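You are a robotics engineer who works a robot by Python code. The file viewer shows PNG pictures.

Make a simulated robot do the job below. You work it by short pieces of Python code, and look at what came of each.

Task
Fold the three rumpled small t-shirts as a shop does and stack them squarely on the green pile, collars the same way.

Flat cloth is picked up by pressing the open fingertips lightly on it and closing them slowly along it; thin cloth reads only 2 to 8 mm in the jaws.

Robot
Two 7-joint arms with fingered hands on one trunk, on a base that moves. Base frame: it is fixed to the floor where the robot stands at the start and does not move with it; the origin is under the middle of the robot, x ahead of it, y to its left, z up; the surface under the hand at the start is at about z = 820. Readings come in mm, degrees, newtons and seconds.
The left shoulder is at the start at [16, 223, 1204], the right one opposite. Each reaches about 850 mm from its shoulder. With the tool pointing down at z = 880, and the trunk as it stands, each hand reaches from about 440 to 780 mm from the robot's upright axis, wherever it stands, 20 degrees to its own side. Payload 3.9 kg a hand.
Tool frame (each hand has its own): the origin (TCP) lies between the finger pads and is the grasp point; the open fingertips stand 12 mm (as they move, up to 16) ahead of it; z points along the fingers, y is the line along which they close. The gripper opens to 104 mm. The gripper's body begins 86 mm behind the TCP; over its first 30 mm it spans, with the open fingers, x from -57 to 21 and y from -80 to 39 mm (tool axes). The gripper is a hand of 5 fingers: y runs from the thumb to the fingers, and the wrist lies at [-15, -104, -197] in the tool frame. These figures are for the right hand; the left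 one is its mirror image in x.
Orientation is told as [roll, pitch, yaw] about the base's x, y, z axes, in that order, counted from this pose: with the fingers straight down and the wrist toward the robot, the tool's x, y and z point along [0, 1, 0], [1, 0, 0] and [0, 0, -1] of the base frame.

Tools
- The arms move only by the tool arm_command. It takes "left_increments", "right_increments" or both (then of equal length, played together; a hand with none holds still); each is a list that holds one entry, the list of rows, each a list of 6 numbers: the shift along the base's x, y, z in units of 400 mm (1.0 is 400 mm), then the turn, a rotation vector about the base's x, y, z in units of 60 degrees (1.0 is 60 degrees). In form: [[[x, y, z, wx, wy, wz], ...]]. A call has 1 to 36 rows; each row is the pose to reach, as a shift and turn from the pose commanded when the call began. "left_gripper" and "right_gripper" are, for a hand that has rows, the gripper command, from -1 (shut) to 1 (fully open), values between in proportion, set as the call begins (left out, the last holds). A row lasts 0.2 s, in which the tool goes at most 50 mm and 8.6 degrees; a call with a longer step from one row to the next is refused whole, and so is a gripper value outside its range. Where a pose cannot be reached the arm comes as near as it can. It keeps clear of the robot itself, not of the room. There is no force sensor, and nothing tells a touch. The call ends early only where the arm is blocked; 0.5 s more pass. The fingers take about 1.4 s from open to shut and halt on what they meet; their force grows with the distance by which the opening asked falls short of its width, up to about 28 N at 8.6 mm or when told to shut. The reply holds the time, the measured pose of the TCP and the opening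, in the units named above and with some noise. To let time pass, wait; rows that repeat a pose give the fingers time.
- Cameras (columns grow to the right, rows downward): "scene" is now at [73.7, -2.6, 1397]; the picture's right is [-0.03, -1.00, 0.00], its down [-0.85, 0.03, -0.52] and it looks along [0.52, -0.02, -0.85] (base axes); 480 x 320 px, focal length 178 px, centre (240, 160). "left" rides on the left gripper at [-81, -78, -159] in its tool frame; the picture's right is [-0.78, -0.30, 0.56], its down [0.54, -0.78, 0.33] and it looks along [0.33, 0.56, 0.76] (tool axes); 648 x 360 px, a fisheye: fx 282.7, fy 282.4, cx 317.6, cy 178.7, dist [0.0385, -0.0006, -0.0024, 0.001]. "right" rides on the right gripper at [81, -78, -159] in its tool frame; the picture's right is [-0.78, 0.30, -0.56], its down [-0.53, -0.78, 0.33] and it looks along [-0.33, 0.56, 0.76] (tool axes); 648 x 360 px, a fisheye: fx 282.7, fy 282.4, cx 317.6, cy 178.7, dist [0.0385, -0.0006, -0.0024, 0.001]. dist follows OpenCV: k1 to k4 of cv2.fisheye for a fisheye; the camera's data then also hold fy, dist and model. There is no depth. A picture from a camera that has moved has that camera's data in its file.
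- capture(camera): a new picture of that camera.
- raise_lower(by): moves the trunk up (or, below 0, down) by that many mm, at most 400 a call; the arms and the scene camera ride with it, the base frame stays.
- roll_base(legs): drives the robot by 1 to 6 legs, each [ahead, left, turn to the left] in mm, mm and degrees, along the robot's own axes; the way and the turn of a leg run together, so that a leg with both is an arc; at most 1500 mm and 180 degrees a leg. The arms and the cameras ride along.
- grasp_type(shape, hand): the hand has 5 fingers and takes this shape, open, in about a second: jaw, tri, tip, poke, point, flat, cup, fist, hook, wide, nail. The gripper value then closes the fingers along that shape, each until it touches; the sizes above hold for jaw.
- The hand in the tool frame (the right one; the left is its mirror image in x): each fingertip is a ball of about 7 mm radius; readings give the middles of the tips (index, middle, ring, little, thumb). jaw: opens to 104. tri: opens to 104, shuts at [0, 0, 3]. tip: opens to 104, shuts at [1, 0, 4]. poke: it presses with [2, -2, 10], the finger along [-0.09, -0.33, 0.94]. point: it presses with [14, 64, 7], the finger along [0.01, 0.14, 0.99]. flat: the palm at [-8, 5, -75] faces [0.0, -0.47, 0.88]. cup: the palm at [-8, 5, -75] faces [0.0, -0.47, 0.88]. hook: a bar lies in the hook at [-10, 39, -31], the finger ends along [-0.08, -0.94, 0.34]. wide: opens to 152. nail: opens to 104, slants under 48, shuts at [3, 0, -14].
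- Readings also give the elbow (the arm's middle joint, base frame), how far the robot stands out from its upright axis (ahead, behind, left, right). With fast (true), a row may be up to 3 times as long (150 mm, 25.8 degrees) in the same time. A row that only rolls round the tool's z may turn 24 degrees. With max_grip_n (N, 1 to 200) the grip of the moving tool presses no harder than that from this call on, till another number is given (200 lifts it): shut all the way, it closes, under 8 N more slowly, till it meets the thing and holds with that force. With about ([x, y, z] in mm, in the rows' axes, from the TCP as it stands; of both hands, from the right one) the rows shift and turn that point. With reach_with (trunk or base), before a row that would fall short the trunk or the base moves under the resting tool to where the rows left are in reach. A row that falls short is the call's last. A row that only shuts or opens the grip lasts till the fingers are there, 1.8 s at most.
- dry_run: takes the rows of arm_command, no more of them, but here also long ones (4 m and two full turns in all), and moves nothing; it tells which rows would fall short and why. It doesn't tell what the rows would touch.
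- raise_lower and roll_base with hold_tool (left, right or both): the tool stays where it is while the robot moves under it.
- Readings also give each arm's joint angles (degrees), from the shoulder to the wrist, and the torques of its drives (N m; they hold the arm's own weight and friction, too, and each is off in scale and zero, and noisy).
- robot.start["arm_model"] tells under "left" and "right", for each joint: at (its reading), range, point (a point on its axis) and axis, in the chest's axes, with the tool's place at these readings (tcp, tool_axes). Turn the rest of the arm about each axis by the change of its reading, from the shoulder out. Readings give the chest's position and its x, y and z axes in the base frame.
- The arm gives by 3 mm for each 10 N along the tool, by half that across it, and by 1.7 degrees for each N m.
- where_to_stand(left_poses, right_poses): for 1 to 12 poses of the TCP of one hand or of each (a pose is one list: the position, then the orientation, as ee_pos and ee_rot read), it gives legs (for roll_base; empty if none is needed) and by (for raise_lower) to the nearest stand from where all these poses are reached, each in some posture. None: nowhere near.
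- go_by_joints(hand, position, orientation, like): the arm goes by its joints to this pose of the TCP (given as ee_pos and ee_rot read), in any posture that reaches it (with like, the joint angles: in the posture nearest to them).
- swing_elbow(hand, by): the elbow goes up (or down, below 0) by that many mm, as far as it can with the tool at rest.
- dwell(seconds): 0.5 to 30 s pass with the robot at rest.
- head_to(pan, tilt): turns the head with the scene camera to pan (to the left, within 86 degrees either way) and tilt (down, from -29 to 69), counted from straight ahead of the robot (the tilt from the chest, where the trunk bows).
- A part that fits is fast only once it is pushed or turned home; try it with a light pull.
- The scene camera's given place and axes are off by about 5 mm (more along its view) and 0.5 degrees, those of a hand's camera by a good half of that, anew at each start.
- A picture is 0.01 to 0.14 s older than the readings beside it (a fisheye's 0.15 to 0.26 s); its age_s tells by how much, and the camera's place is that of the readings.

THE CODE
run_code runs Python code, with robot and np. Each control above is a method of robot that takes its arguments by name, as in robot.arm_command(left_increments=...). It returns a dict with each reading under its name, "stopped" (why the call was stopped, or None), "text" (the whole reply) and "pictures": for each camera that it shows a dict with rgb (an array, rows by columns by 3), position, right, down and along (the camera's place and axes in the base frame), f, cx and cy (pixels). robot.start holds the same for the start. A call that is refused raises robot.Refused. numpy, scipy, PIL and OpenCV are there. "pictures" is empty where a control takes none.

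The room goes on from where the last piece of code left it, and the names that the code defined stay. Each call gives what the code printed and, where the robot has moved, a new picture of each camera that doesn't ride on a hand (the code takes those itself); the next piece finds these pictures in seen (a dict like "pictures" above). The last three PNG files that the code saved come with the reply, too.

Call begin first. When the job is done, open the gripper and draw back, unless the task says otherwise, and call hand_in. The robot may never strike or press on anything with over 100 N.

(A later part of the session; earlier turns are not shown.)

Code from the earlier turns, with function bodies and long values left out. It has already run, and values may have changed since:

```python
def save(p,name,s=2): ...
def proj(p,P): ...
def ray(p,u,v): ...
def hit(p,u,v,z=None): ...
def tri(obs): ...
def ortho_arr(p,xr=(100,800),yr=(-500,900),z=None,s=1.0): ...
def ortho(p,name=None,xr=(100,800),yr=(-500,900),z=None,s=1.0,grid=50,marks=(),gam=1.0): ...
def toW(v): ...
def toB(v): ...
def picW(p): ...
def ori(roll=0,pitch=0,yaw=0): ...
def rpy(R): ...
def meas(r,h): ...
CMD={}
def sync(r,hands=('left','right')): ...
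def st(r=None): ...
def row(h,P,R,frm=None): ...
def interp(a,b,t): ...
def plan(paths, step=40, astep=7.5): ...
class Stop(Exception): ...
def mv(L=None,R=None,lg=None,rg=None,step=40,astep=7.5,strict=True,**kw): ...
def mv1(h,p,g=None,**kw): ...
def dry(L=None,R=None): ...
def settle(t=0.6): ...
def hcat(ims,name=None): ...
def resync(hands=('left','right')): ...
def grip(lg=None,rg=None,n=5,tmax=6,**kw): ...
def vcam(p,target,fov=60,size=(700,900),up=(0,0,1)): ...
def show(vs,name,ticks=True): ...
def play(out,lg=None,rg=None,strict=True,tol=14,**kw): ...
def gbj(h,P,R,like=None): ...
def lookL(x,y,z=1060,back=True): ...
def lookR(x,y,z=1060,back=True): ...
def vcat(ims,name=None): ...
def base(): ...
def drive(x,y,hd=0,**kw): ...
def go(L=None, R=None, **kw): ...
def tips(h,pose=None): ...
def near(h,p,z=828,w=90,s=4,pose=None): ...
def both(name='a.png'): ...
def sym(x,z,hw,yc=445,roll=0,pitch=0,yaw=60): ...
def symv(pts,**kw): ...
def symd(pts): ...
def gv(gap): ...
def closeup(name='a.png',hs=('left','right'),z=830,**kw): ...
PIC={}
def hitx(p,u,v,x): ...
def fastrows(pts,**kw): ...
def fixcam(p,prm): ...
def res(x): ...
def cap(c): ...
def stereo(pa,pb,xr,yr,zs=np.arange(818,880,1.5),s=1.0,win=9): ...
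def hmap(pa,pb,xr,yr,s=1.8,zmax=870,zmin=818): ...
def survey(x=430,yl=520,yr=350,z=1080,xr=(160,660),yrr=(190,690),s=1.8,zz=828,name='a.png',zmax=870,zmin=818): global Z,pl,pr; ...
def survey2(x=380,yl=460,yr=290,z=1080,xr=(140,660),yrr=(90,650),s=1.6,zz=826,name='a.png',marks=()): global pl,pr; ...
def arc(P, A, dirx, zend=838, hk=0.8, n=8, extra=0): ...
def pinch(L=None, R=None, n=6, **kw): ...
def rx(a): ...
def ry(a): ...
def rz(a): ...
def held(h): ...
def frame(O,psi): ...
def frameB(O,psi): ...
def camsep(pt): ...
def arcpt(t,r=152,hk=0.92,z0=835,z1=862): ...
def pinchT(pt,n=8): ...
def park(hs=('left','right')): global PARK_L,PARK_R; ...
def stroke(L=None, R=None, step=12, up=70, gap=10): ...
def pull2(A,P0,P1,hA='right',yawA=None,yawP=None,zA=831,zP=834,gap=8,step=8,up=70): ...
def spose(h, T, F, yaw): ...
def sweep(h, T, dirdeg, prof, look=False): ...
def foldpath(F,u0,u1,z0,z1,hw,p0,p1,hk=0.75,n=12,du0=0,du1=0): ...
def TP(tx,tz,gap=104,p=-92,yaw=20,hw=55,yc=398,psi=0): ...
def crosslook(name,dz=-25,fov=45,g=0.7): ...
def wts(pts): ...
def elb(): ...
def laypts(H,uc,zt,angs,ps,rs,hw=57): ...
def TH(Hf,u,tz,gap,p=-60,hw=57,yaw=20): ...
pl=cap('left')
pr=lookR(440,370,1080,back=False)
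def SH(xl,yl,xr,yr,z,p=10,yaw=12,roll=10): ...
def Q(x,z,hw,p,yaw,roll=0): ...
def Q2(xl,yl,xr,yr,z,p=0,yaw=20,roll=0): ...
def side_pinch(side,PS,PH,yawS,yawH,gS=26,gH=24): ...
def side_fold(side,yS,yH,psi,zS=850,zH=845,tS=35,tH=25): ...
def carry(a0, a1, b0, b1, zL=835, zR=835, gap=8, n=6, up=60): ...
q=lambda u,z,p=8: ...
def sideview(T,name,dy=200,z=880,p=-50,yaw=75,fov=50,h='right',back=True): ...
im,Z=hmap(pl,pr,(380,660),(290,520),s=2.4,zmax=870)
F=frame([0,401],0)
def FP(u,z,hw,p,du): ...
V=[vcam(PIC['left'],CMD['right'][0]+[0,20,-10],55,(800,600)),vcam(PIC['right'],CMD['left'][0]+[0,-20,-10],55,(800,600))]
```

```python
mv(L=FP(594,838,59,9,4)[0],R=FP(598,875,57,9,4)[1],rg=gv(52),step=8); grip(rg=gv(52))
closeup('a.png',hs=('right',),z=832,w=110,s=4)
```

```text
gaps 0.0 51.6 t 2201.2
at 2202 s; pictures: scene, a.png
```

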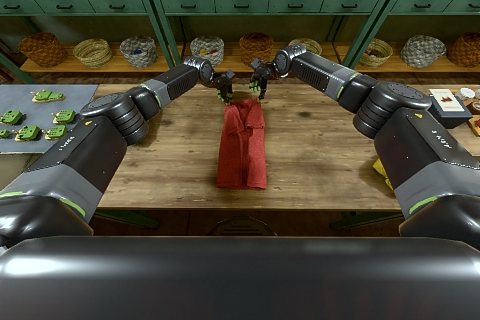

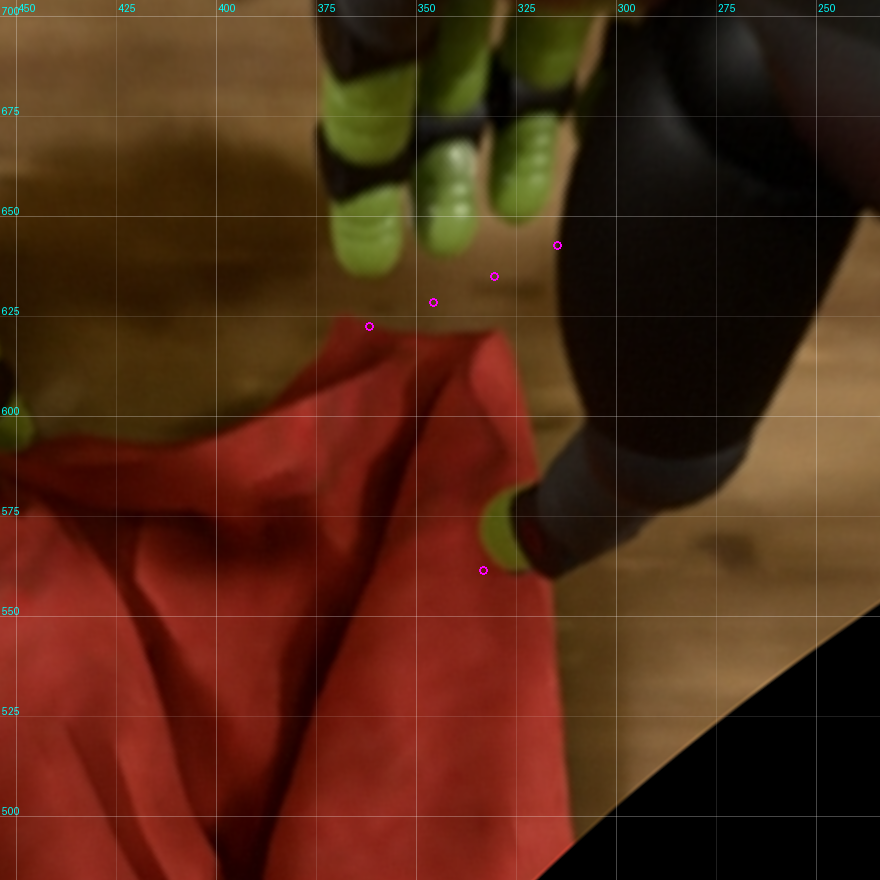

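```python
mv(R=([590,345,875],ori(0,0,52)),rg=gv(50)); go(R=([590,345,872],None))
mv(R=([590,345,830.5],None),step=10); settle(0.5)
pinch(R=[589,344,830.5],n=4); print(held('left'),held('right'))
mv(L=FP(582,866,59,5,4)[0],R=([582,341,866],ori(0,0,45)),step=8); settle(1.0)
PIC['left']=cap('left'); PIC['right']=cap('right'); print(held('left'),held('right'))
V=[vcam(PIC['left'],CMD['right'][0]+[0,20,-10],55,(800,600)),vcam(PIC['right'],CMD['left'][0]+[0,-20,-10],55,(800,600))]
for v in V: v['rgb']=(255*(v['rgb']/255.)**0.7).astype(np.uint8)
show(V,'b.png')
```

```text
gaps 0.0 0.0 t 2209.4
14.5 14.5
14.9 15.6
at 2212 s; pictures: scene, b.png
```

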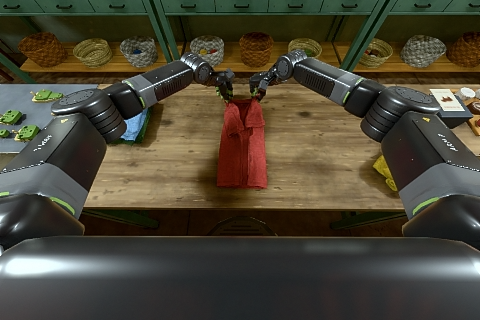

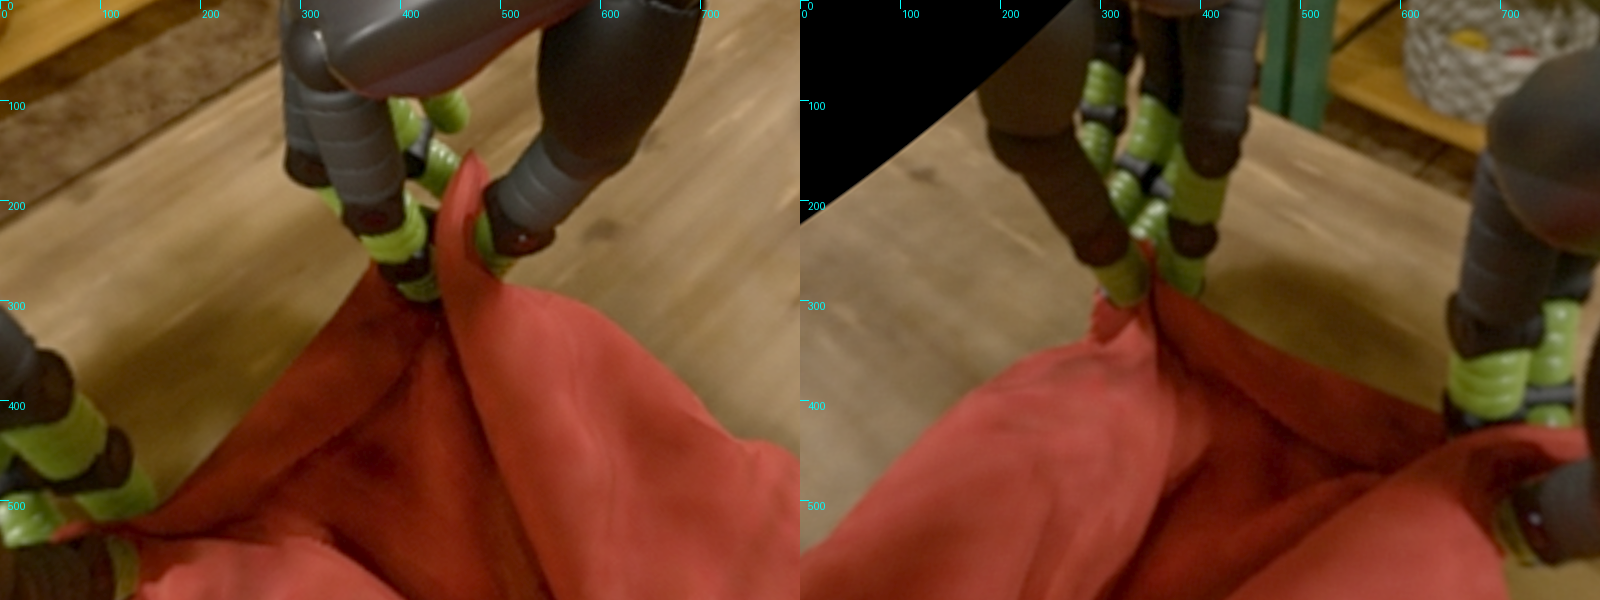

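```python
def FP(u,z,hw,p,du,yr=30): return (F(u,z,hw,p=p,du=du,yaw=23)[0],F(u,z,hw,p=p,du=du,yaw=yr)[1])
symv([FP(555,905,60,0,4,40),FP(515,950,60,-8,3,35),FP(470,990,60,-15,2)],step=25)
drive(-137,402,0); resync()
pts=[FP(375,990,60,-22,0),FP(325,945,60,-30,-1),FP(282,900,60,-38,-2),FP(255,872,60,-43,-2),FP(242,860,60,-45,-2)]
symd(pts); symv(pts[:1]); settle(0.8)
PIC['left']=cap('left'); PIC['right']=cap('right')
V=[vcam(PIC[h],[400,400,910],70,(800,700)) for h in ('left','right')]
for v in V: v['rgb']=(255*(v['rgb']/255.)**0.6).astype(np.uint8)
show(V,'a.png')
symv(pts[1:],step=20); settle(0.8); print(held('left'),held('right'))
PIC['left']=cap('left'); PIC['right']=cap('right')
V=[vcam(PIC['left'],CMD['right'][0]+[20,20,-10],60,(800,600)),vcam(PIC['right'],CMD['left'][0]+[20,-20,-10],60,(800,600))]
for v in V: v['rgb']=(255*(v['rgb']/255.)**0.7).astype(np.uint8)
show(V,'b.png')
p=cap('scene'); ortho(p,'c.png',xr=(100,560),yr=(200,600),z=835,s=1.8)
```

```text
base [-133.3  403.3    0.5]
['every row is in reach']
12.1 15.5
at 2222 s; pictures: scene, a.png, b.png, c.png
```

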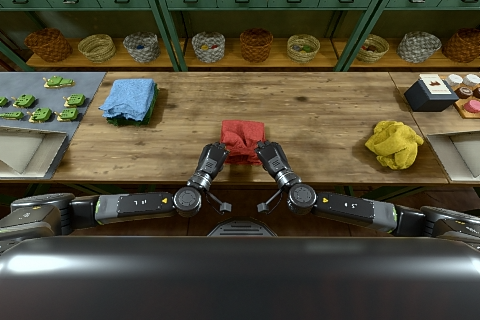

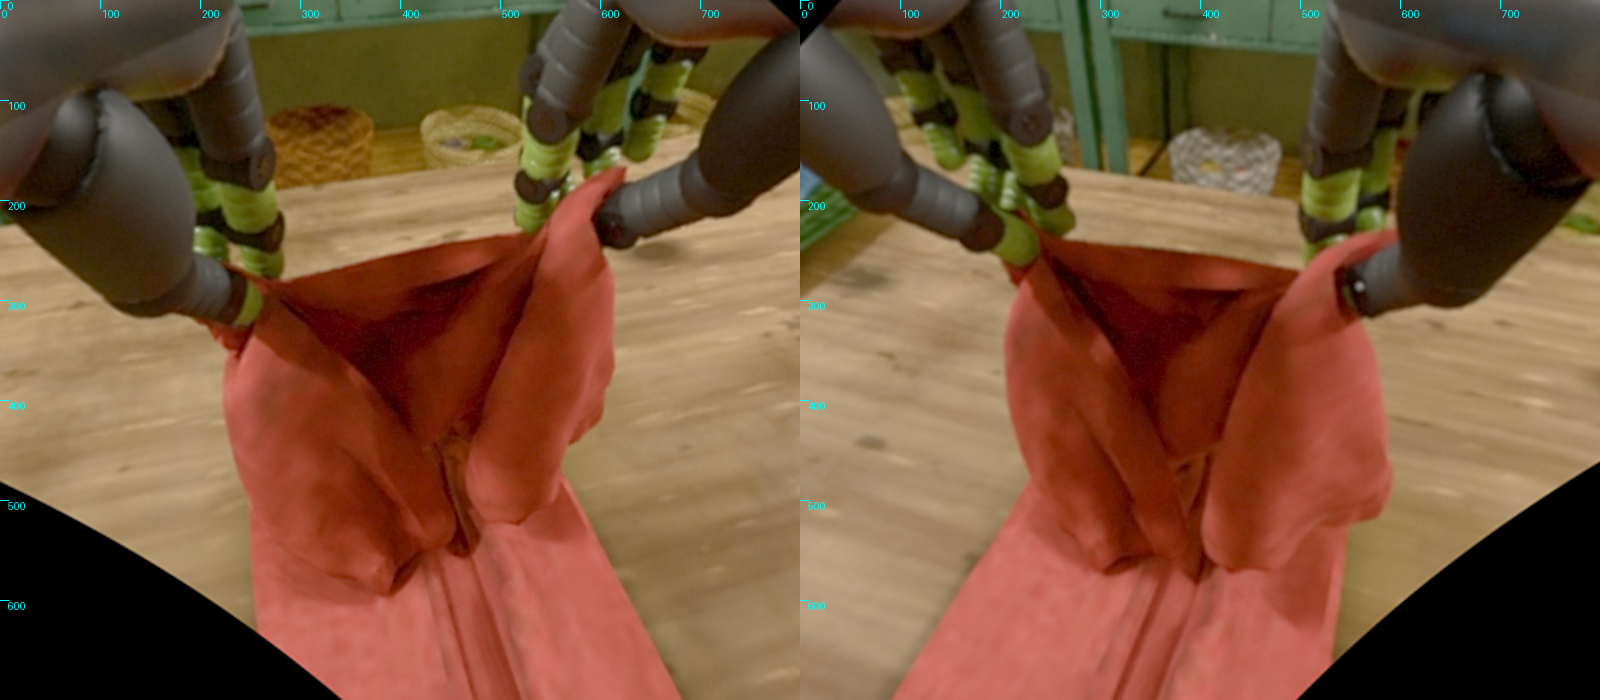

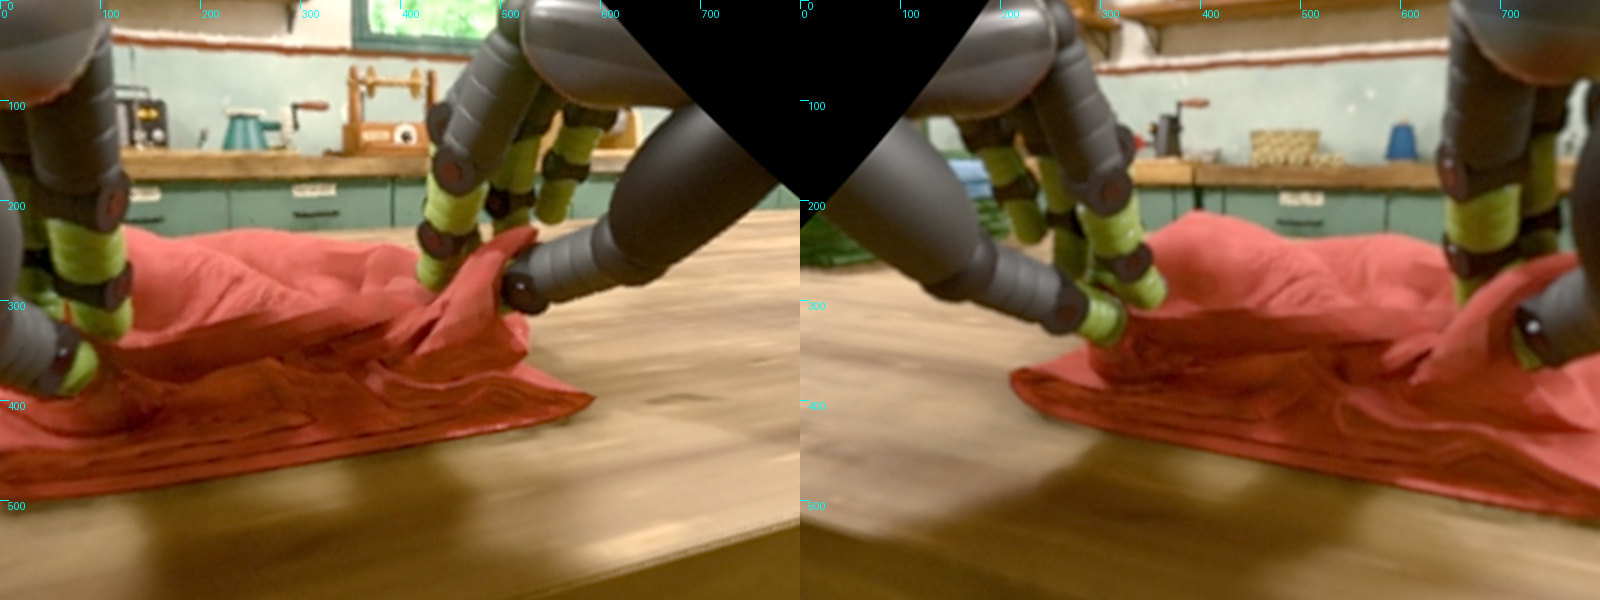

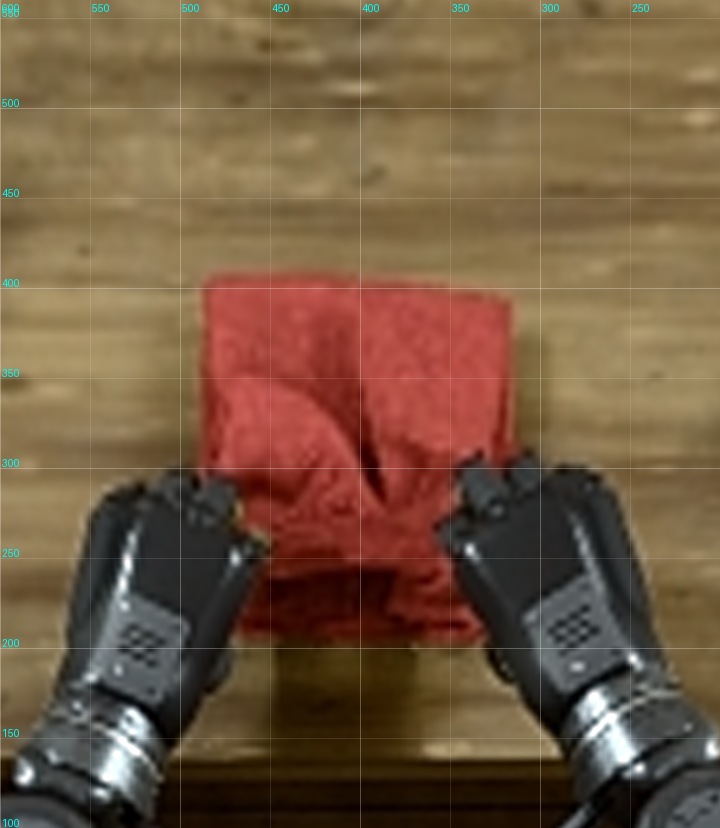

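```python
symv([FP(262,900,60,-42,-2),FP(310,965,60,-35,-1),FP(380,1012,60,-28,0),FP(425,1020,60,-25,0)],step=20); settle(1.0)
def inlook(name,T=[400,400,890]):
    PIC['left']=cap('left'); PIC['right']=cap('right')
    V=[vcam(PIC[h],T,70,(800,700)) for h in ('left','right')]
    for v in V: v['rgb']=(255*(v['rgb']/255.)**0.6).astype(np.uint8)
    show(V,name); return V
V=inlook('a.png',[420,400,910])
symv([FP(455,1005,60,-25,0),FP(455,985,60,-25,0)],step=10); settle(0.8)
V2=inlook('b.png',[430,400,890]); print(held('left'),held('right'))
```

```text
10.9 15.5
at 2229 s; pictures: scene, a.png, b.png
```

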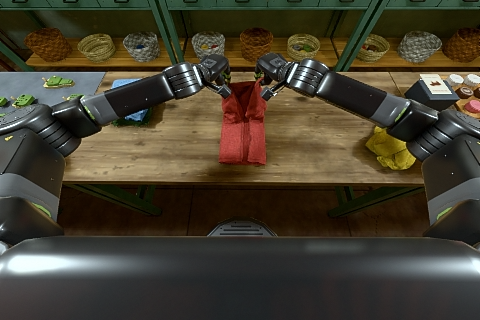

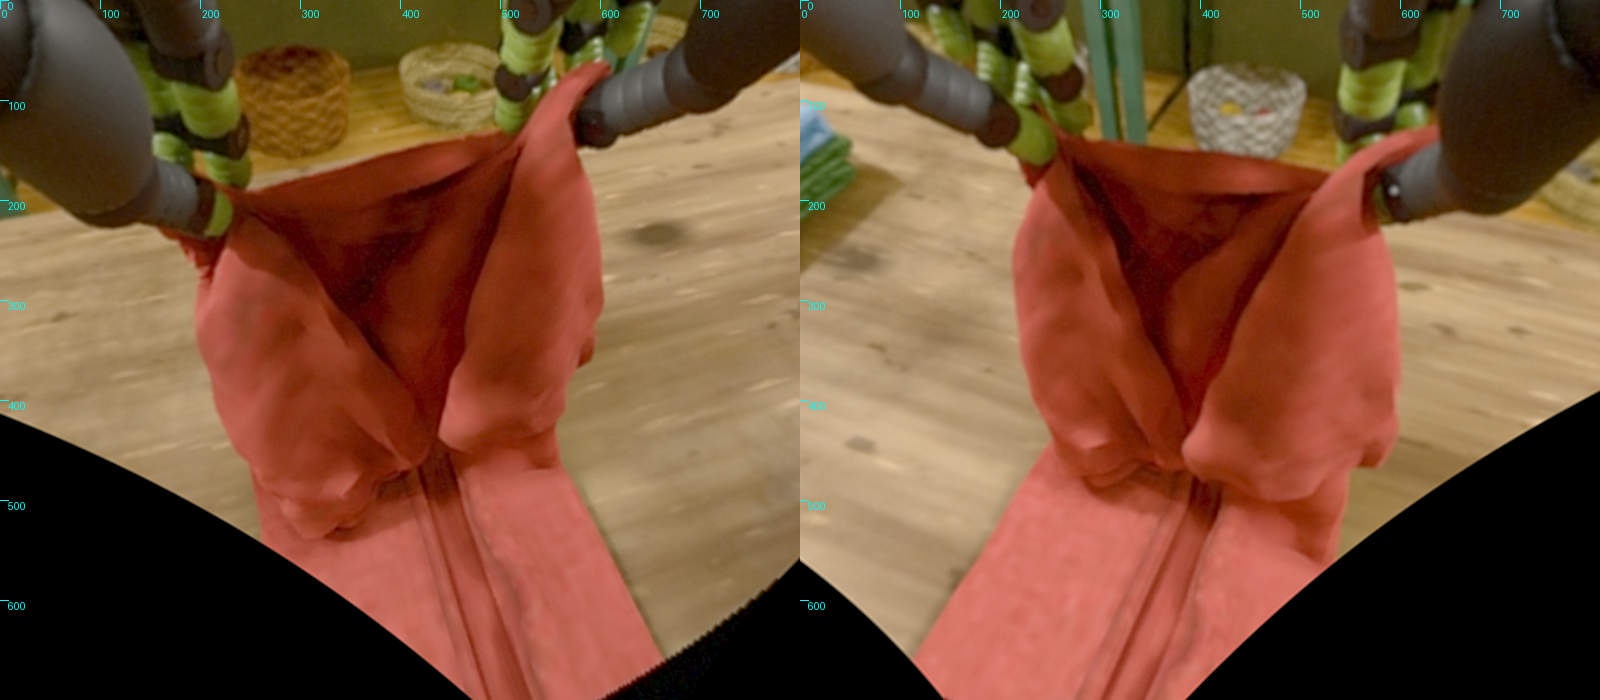

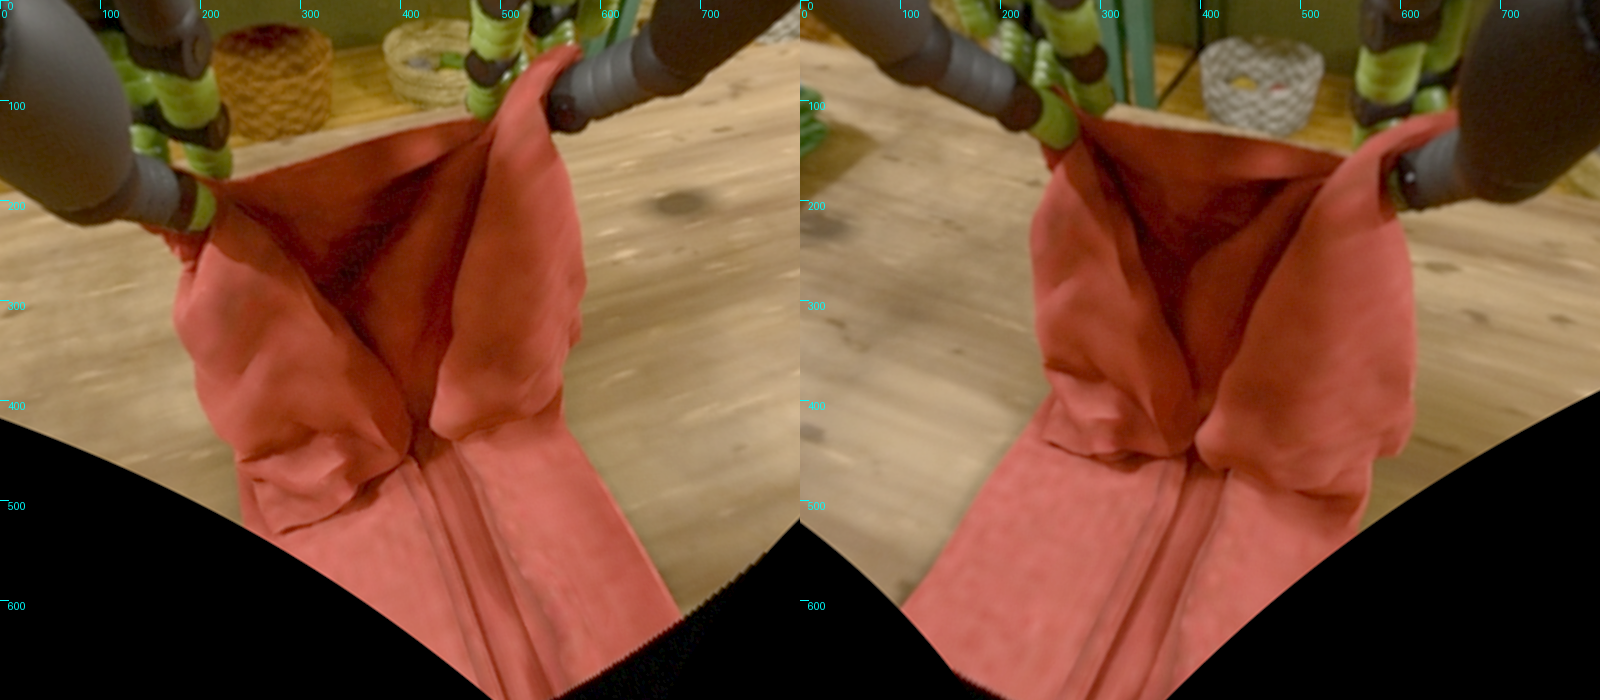

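```python
symv([FP(405,985,60,-20,0)],step=12)
drive(-45,402,0); resync()
symv([FP(538,935,60,-5,2),FP(575,880,61,6,4,40),FP(594,842,61,9,4,48)],step=18); settle(0.5)
grip(gv(36),gv(40))
symv([FP(598,900,70,5,0,40),F(560,980,140,p=0)],step=15)
park()
survey2(x=400,yl=480,yr=320,xr=(140,700),yrr=(260,540),s=1.8,zz=832)
```

```text
base [-4.560e+01  3.993e+02  2.000e-01]
gaps 34.1 40.2 t 2239.3
at 2253 s; pictures: scene, a.png
```

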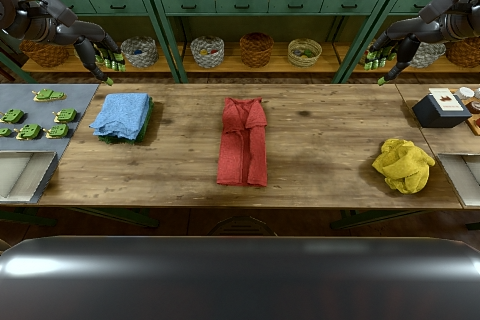

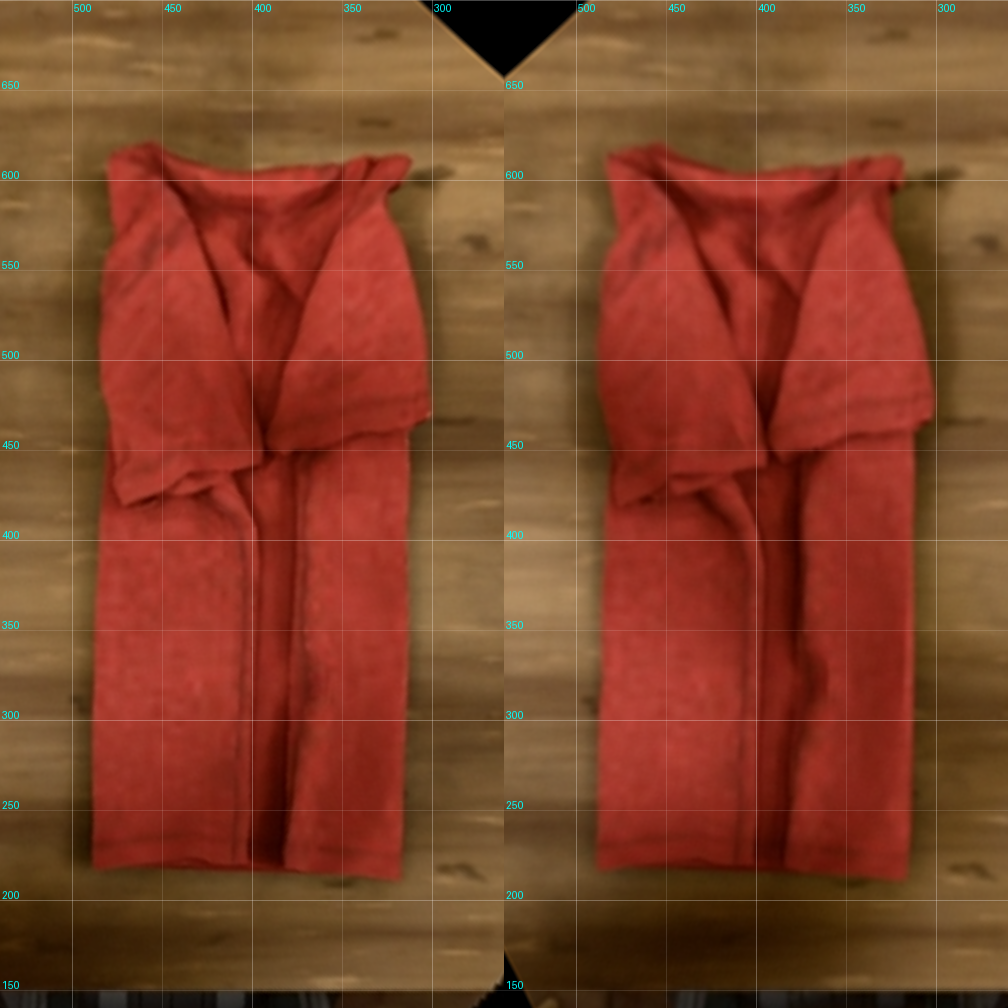

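```python
mv(L=([442,462,940],ori(0,0,-82)),R=([478,324,940],ori(0,0,82)),lg=gv(34),rg=gv(34))
go(L=([442,462,885],None),R=([478,324,885],None))
mv(L=([442,462,842],None),R=([478,324,840],None),step=10); settle(0.5)
pinch(L=[442,462,842],R=[478,324,840],n=2); print(held('left'),held('right'))
mv(L=([455,475,890],None),R=([485,315,890],None),step=10); settle(0.8); print(held('left'),held('right'))
V=inlook('a.png',[470,400,860])
```

```text
gaps 0.0 0.0 t 2262.8
10.9 9.0
9.2 9.4
at 2265 s; pictures: scene, a.png
```

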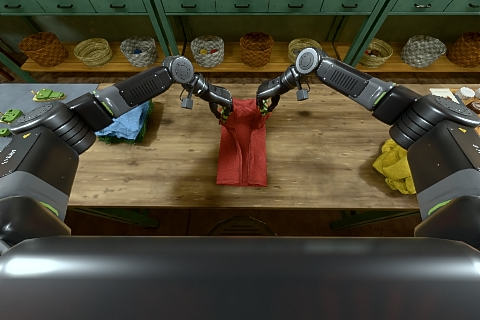

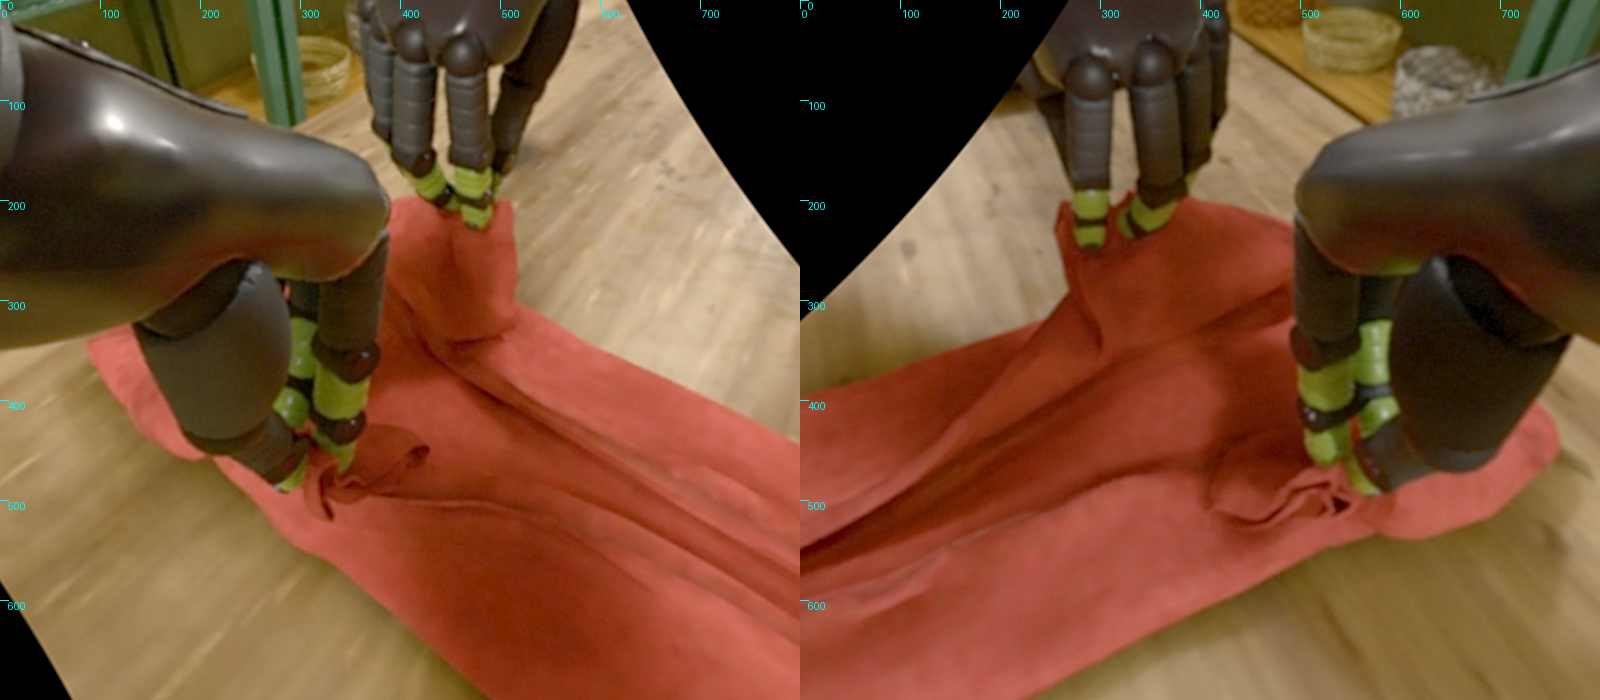

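```python
pL=[([480,530,915],None),([505,590,890],ori(0,0,-88)),([515,618,850],None),([516,622,838],None)]
pR=[([495,270,915],None),([510,212,890],ori(0,0,88)),([517,184,850],None),([518,180,838],None)]
print(dry(L=pL,R=pR)['text'][:200])
mv(L=pL,R=pR,step=15,strict=False); settle(0.5); grip(gv(34),gv(34))
mv(L=(CMD['left'][0]+[0,10,80],None),R=(CMD['right'][0]+[0,-10,80],None),step=15,strict=False)
park()
survey2(x=420,yl=500,yr=300,z=1080,xr=(160,680),yrr=(140,670),s=1.8)
```

```text
Traceback (most recent call last):
  File "code217", line 3, in <module>
    print(dry(L=pL,R=pR)['text'][:200])
          ~~~^^^^^^^^^^^
  File "code6", line 82, in dry
    a[h+'_increments']=[[row(h,*x) for x in p]]
                         ~~~^^^^^^
  File "code6", line 26, in row
    return list(toB(np.asarray(P,float)-P0)/400)+list(toB(Rot.from_matrix(R@R0_.T).as_rotvec(degrees=True))/60)
                                                                          ~^~~~~~
ValueError: matmul: Input operand 0 does not have enough dimensions (has 0, gufunc core with signature (n?,k),(k,m?)->(n?,m?) requires 1)
at 2265 s; pictures: none, as the robot has not moved
```

```python
RL=ori(0,0,-85); RR=ori(0,0,85)
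pL=[(p,RL) for p in ([480,530,915],[505,590,890],[515,618,850],[516,622,838])]
pR=[(p,RR) for p in ([495,270,915],[510,212,890],[517,184,850],[518,180,838])]
print(dry(L=pL,R=pR)['text'][:200])
mv(L=pL,R=pR,step=15,strict=False); settle(0.5); st(); grip(gv(34),gv(34))
mv(L=(CMD['left'][0]+[0,0,80],ori(0,0,-70)),R=(CMD['right'][0]+[0,0,80],ori(0,0,70)),step=15,strict=False)
park()
survey2(x=420,yl=500,yr=300,z=1080,xr=(160,680),yrr=(140,670),s=1.8)
```

```text
every row is in reach
left fingertips at the last pose, as now bent (base frame): [[459.0, 654.0, 833.0], [480.0, 655.0, 832.0], [495.0, 662.0, 836.0], [511.0, 663.0, 849.0], [467.0, 666.0, 833.0]]
ri
left [518.4 619.2 837.3] [  0.2   0.1 -85. ] gap 0.0 err [ 2.4 -2.8 -0.7] q [64.1, 29.5, -68.7, 45.0, 105.8, -70.5, -82.5] elb [ 229.  773. 1102.]
right [517.  180.6 840.1] [ 0.1 -0.2 85. ] gap 0.0 err [-1.   0.6  2.1] q [64.9, 31.9, -71.4, 46.7, 108.9, -69.6, -82.4] elb [ 229.   23. 1107.]
base [-46. 399.] 0.2 chest [ -74.  401. 1226.] t 2272.6 stopped None
gaps 35.6 35.6 t 2275.2
at 2288 s; pictures: scene, a.png
```

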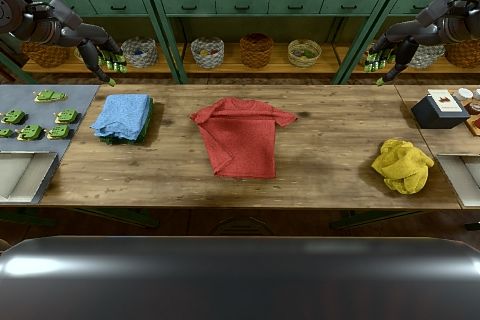

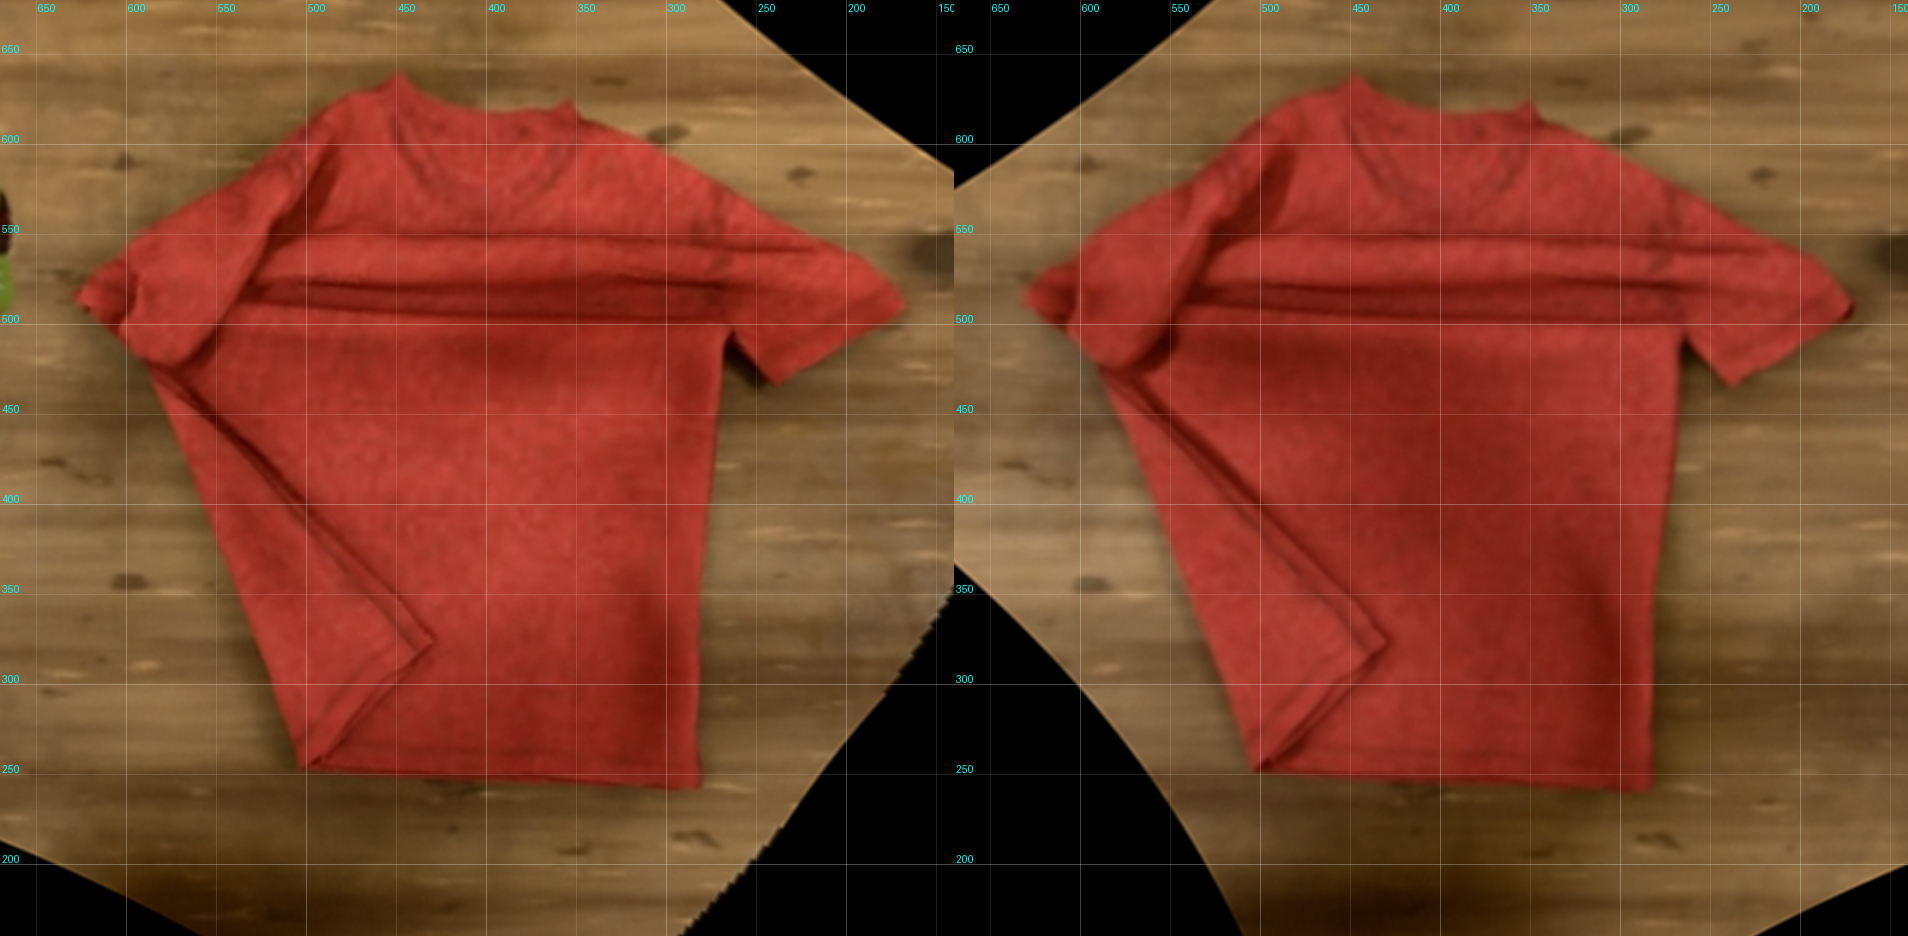

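```python
mv(L=([400,520,960],ori(0,0,-70)),R=([380,260,960],ori(0,0,70)))
pull2([285,312],[312,414],[[285,500],[252,596]],hA='right',yawA=85,yawP=-85,zA=831,zP=835,up=50,step=9)
mv(L=([450,560,960],ori(0,0,-60)),R=([380,300,960],ori(0,0,70)))
p=cap('scene'); ortho(p,'b.png',xr=(140,700),yr=(120,700),z=828,s=1.2)
pull2([590,420],[272,440],[222,405],hA='left',yawA=-55,yawP=85,zA=831,zP=832,up=50)
mv(R=([380,280,980],ori(0,0,60)))
park()
survey2(x=420,yl=500,yr=300,z=1080,xr=(160,680),yrr=(140,670),s=1.8)
```

```text
camsep 245
camsep 302
at 2330 s; pictures: scene, b.png, a.png
```

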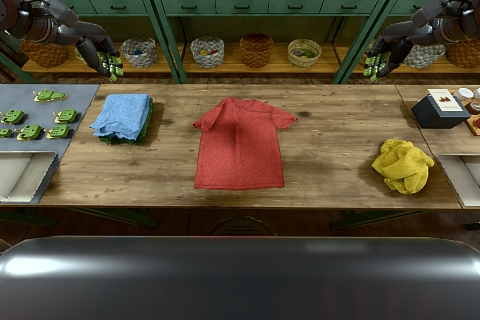

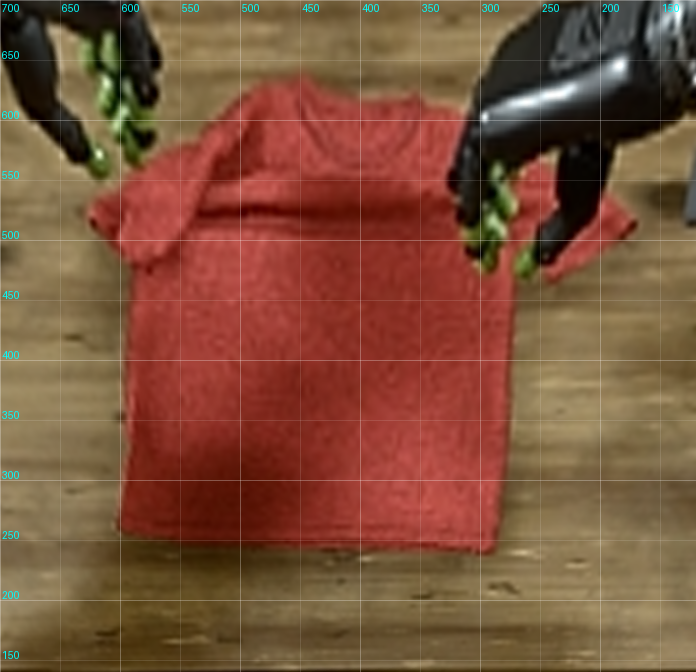

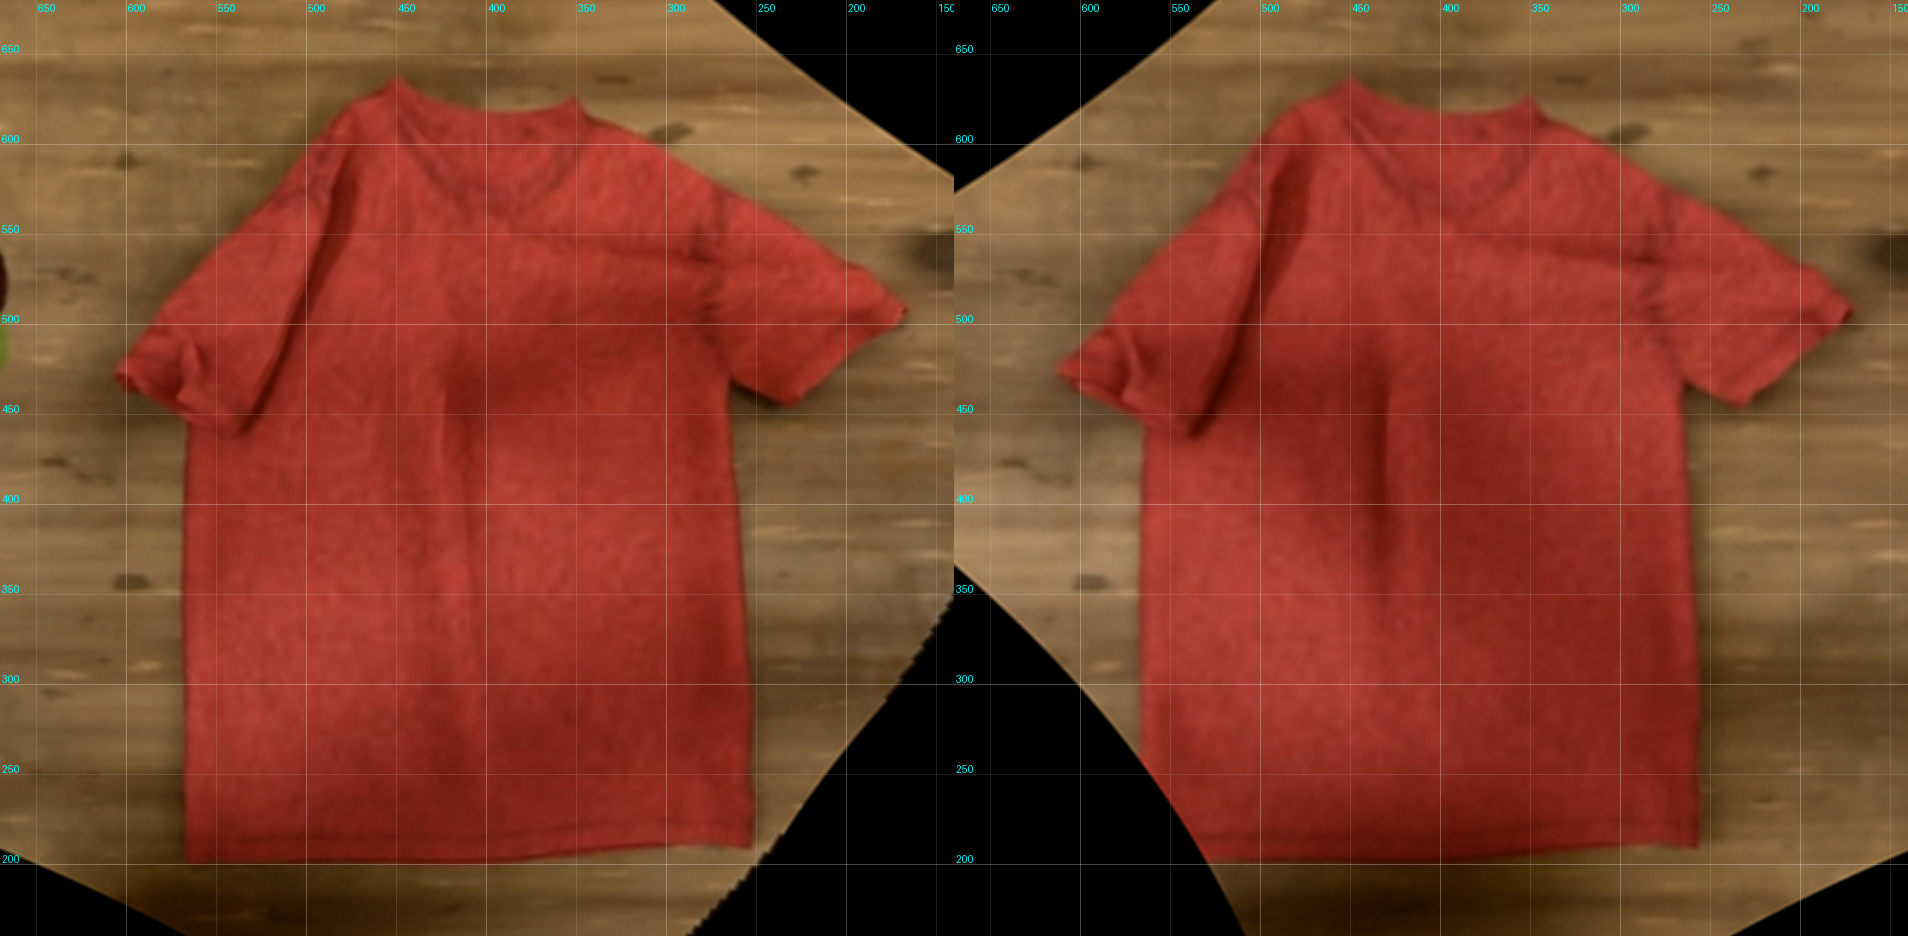

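```python
pull2([490,350],[486,583],[[505,606],[532,627]],hA='right',yawA=70,yawP=-60,zA=831,zP=832,up=60)
mv(L=([480,500,950],ori(0,0,-65)),R=([500,260,950],ori(0,0,55)))
pull2([470,440],[532,245],[553,232],hA='left',yawA=-70,yawP=50,zA=831,zP=832,up=60)
park()
survey2(x=420,yl=500,yr=300,z=1080,xr=(160,680),yrr=(140,670),s=1.8)
```

```text
camsep 306
camsep 254
at 2364 s; pictures: scene, a.png
```

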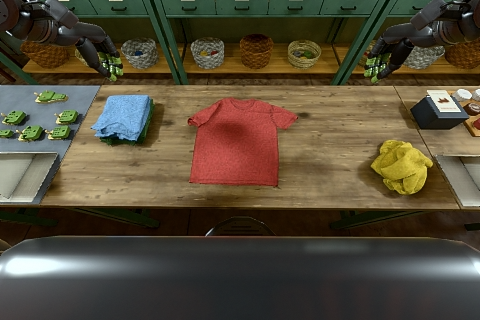

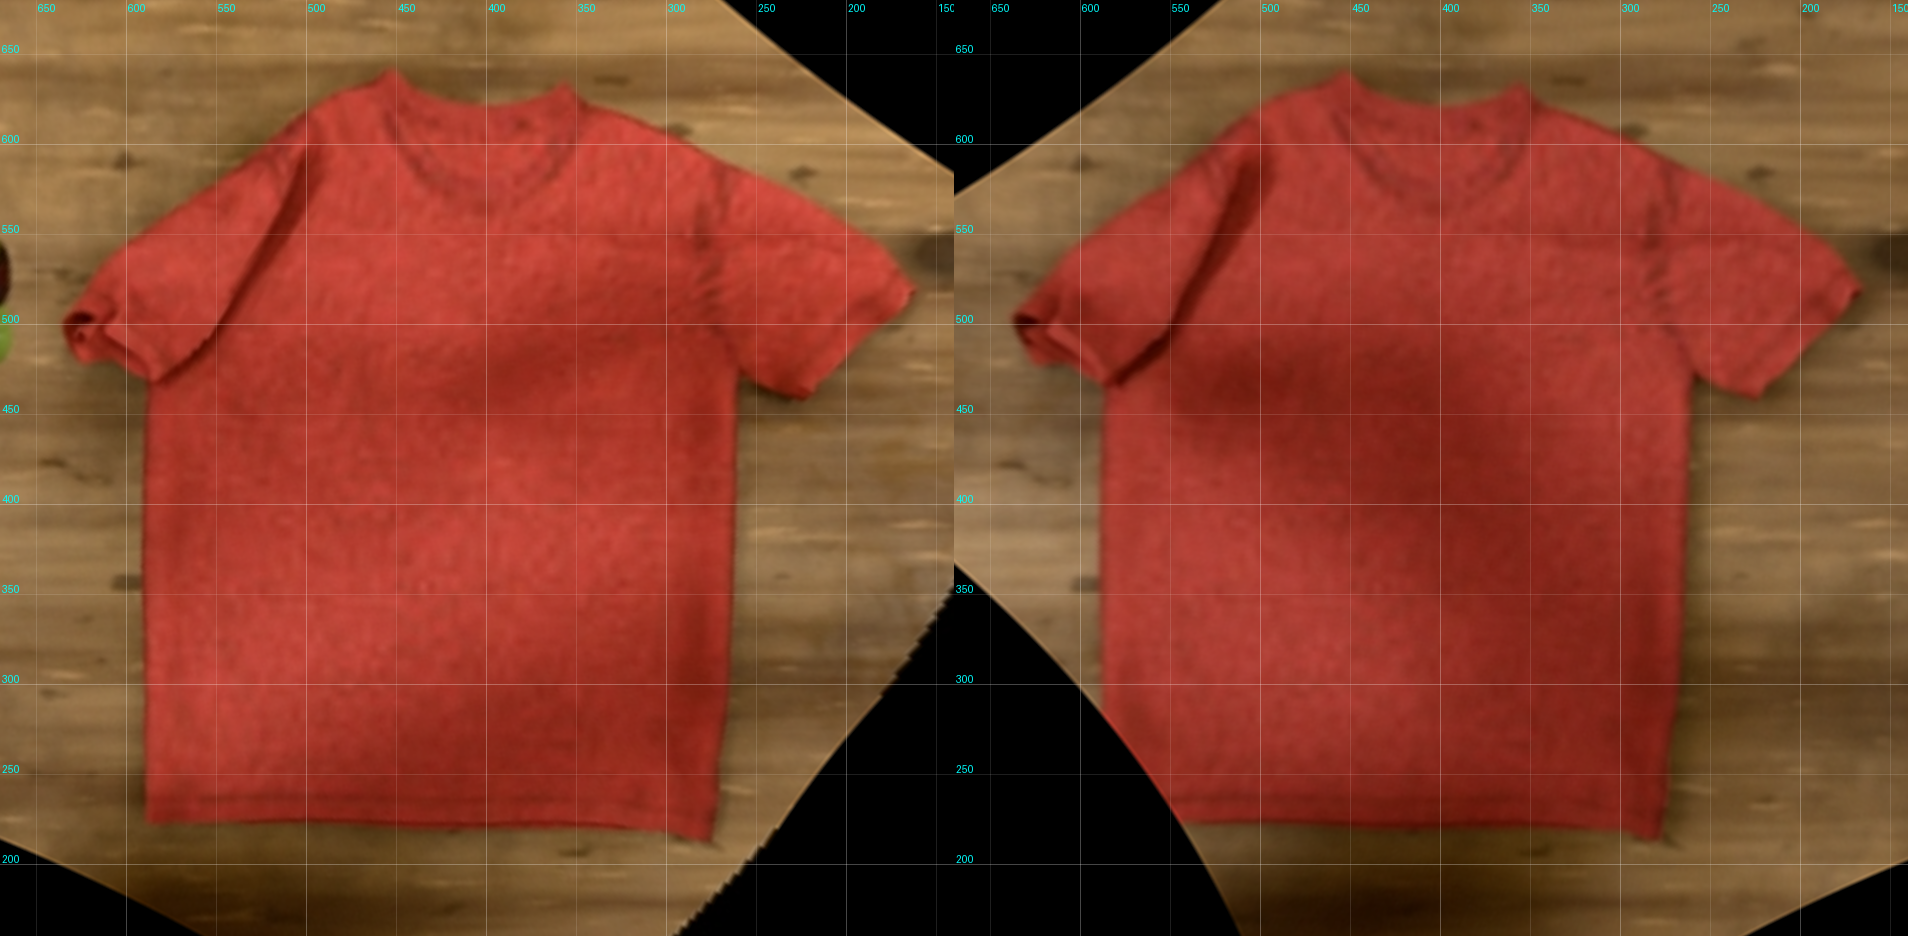

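```python
mv(R=([400,400,960],ori(0,0,75)),L=([500,600,960],ori(0,0,-65)))
pull2([425,548],[518,578],[[545,590],[575,604]],hA='right',yawA=85,yawP=-62,zA=831,zP=839,up=60,step=7)
mv(R=([400,330,960],ori(0,0,65)))
park()
survey2(x=480,yl=560,yr=300,z=1040,xr=(400,680),yrr=(140,700),s=1.7)
```

```text
camsep 150
at 2391 s; pictures: scene, a.png
```

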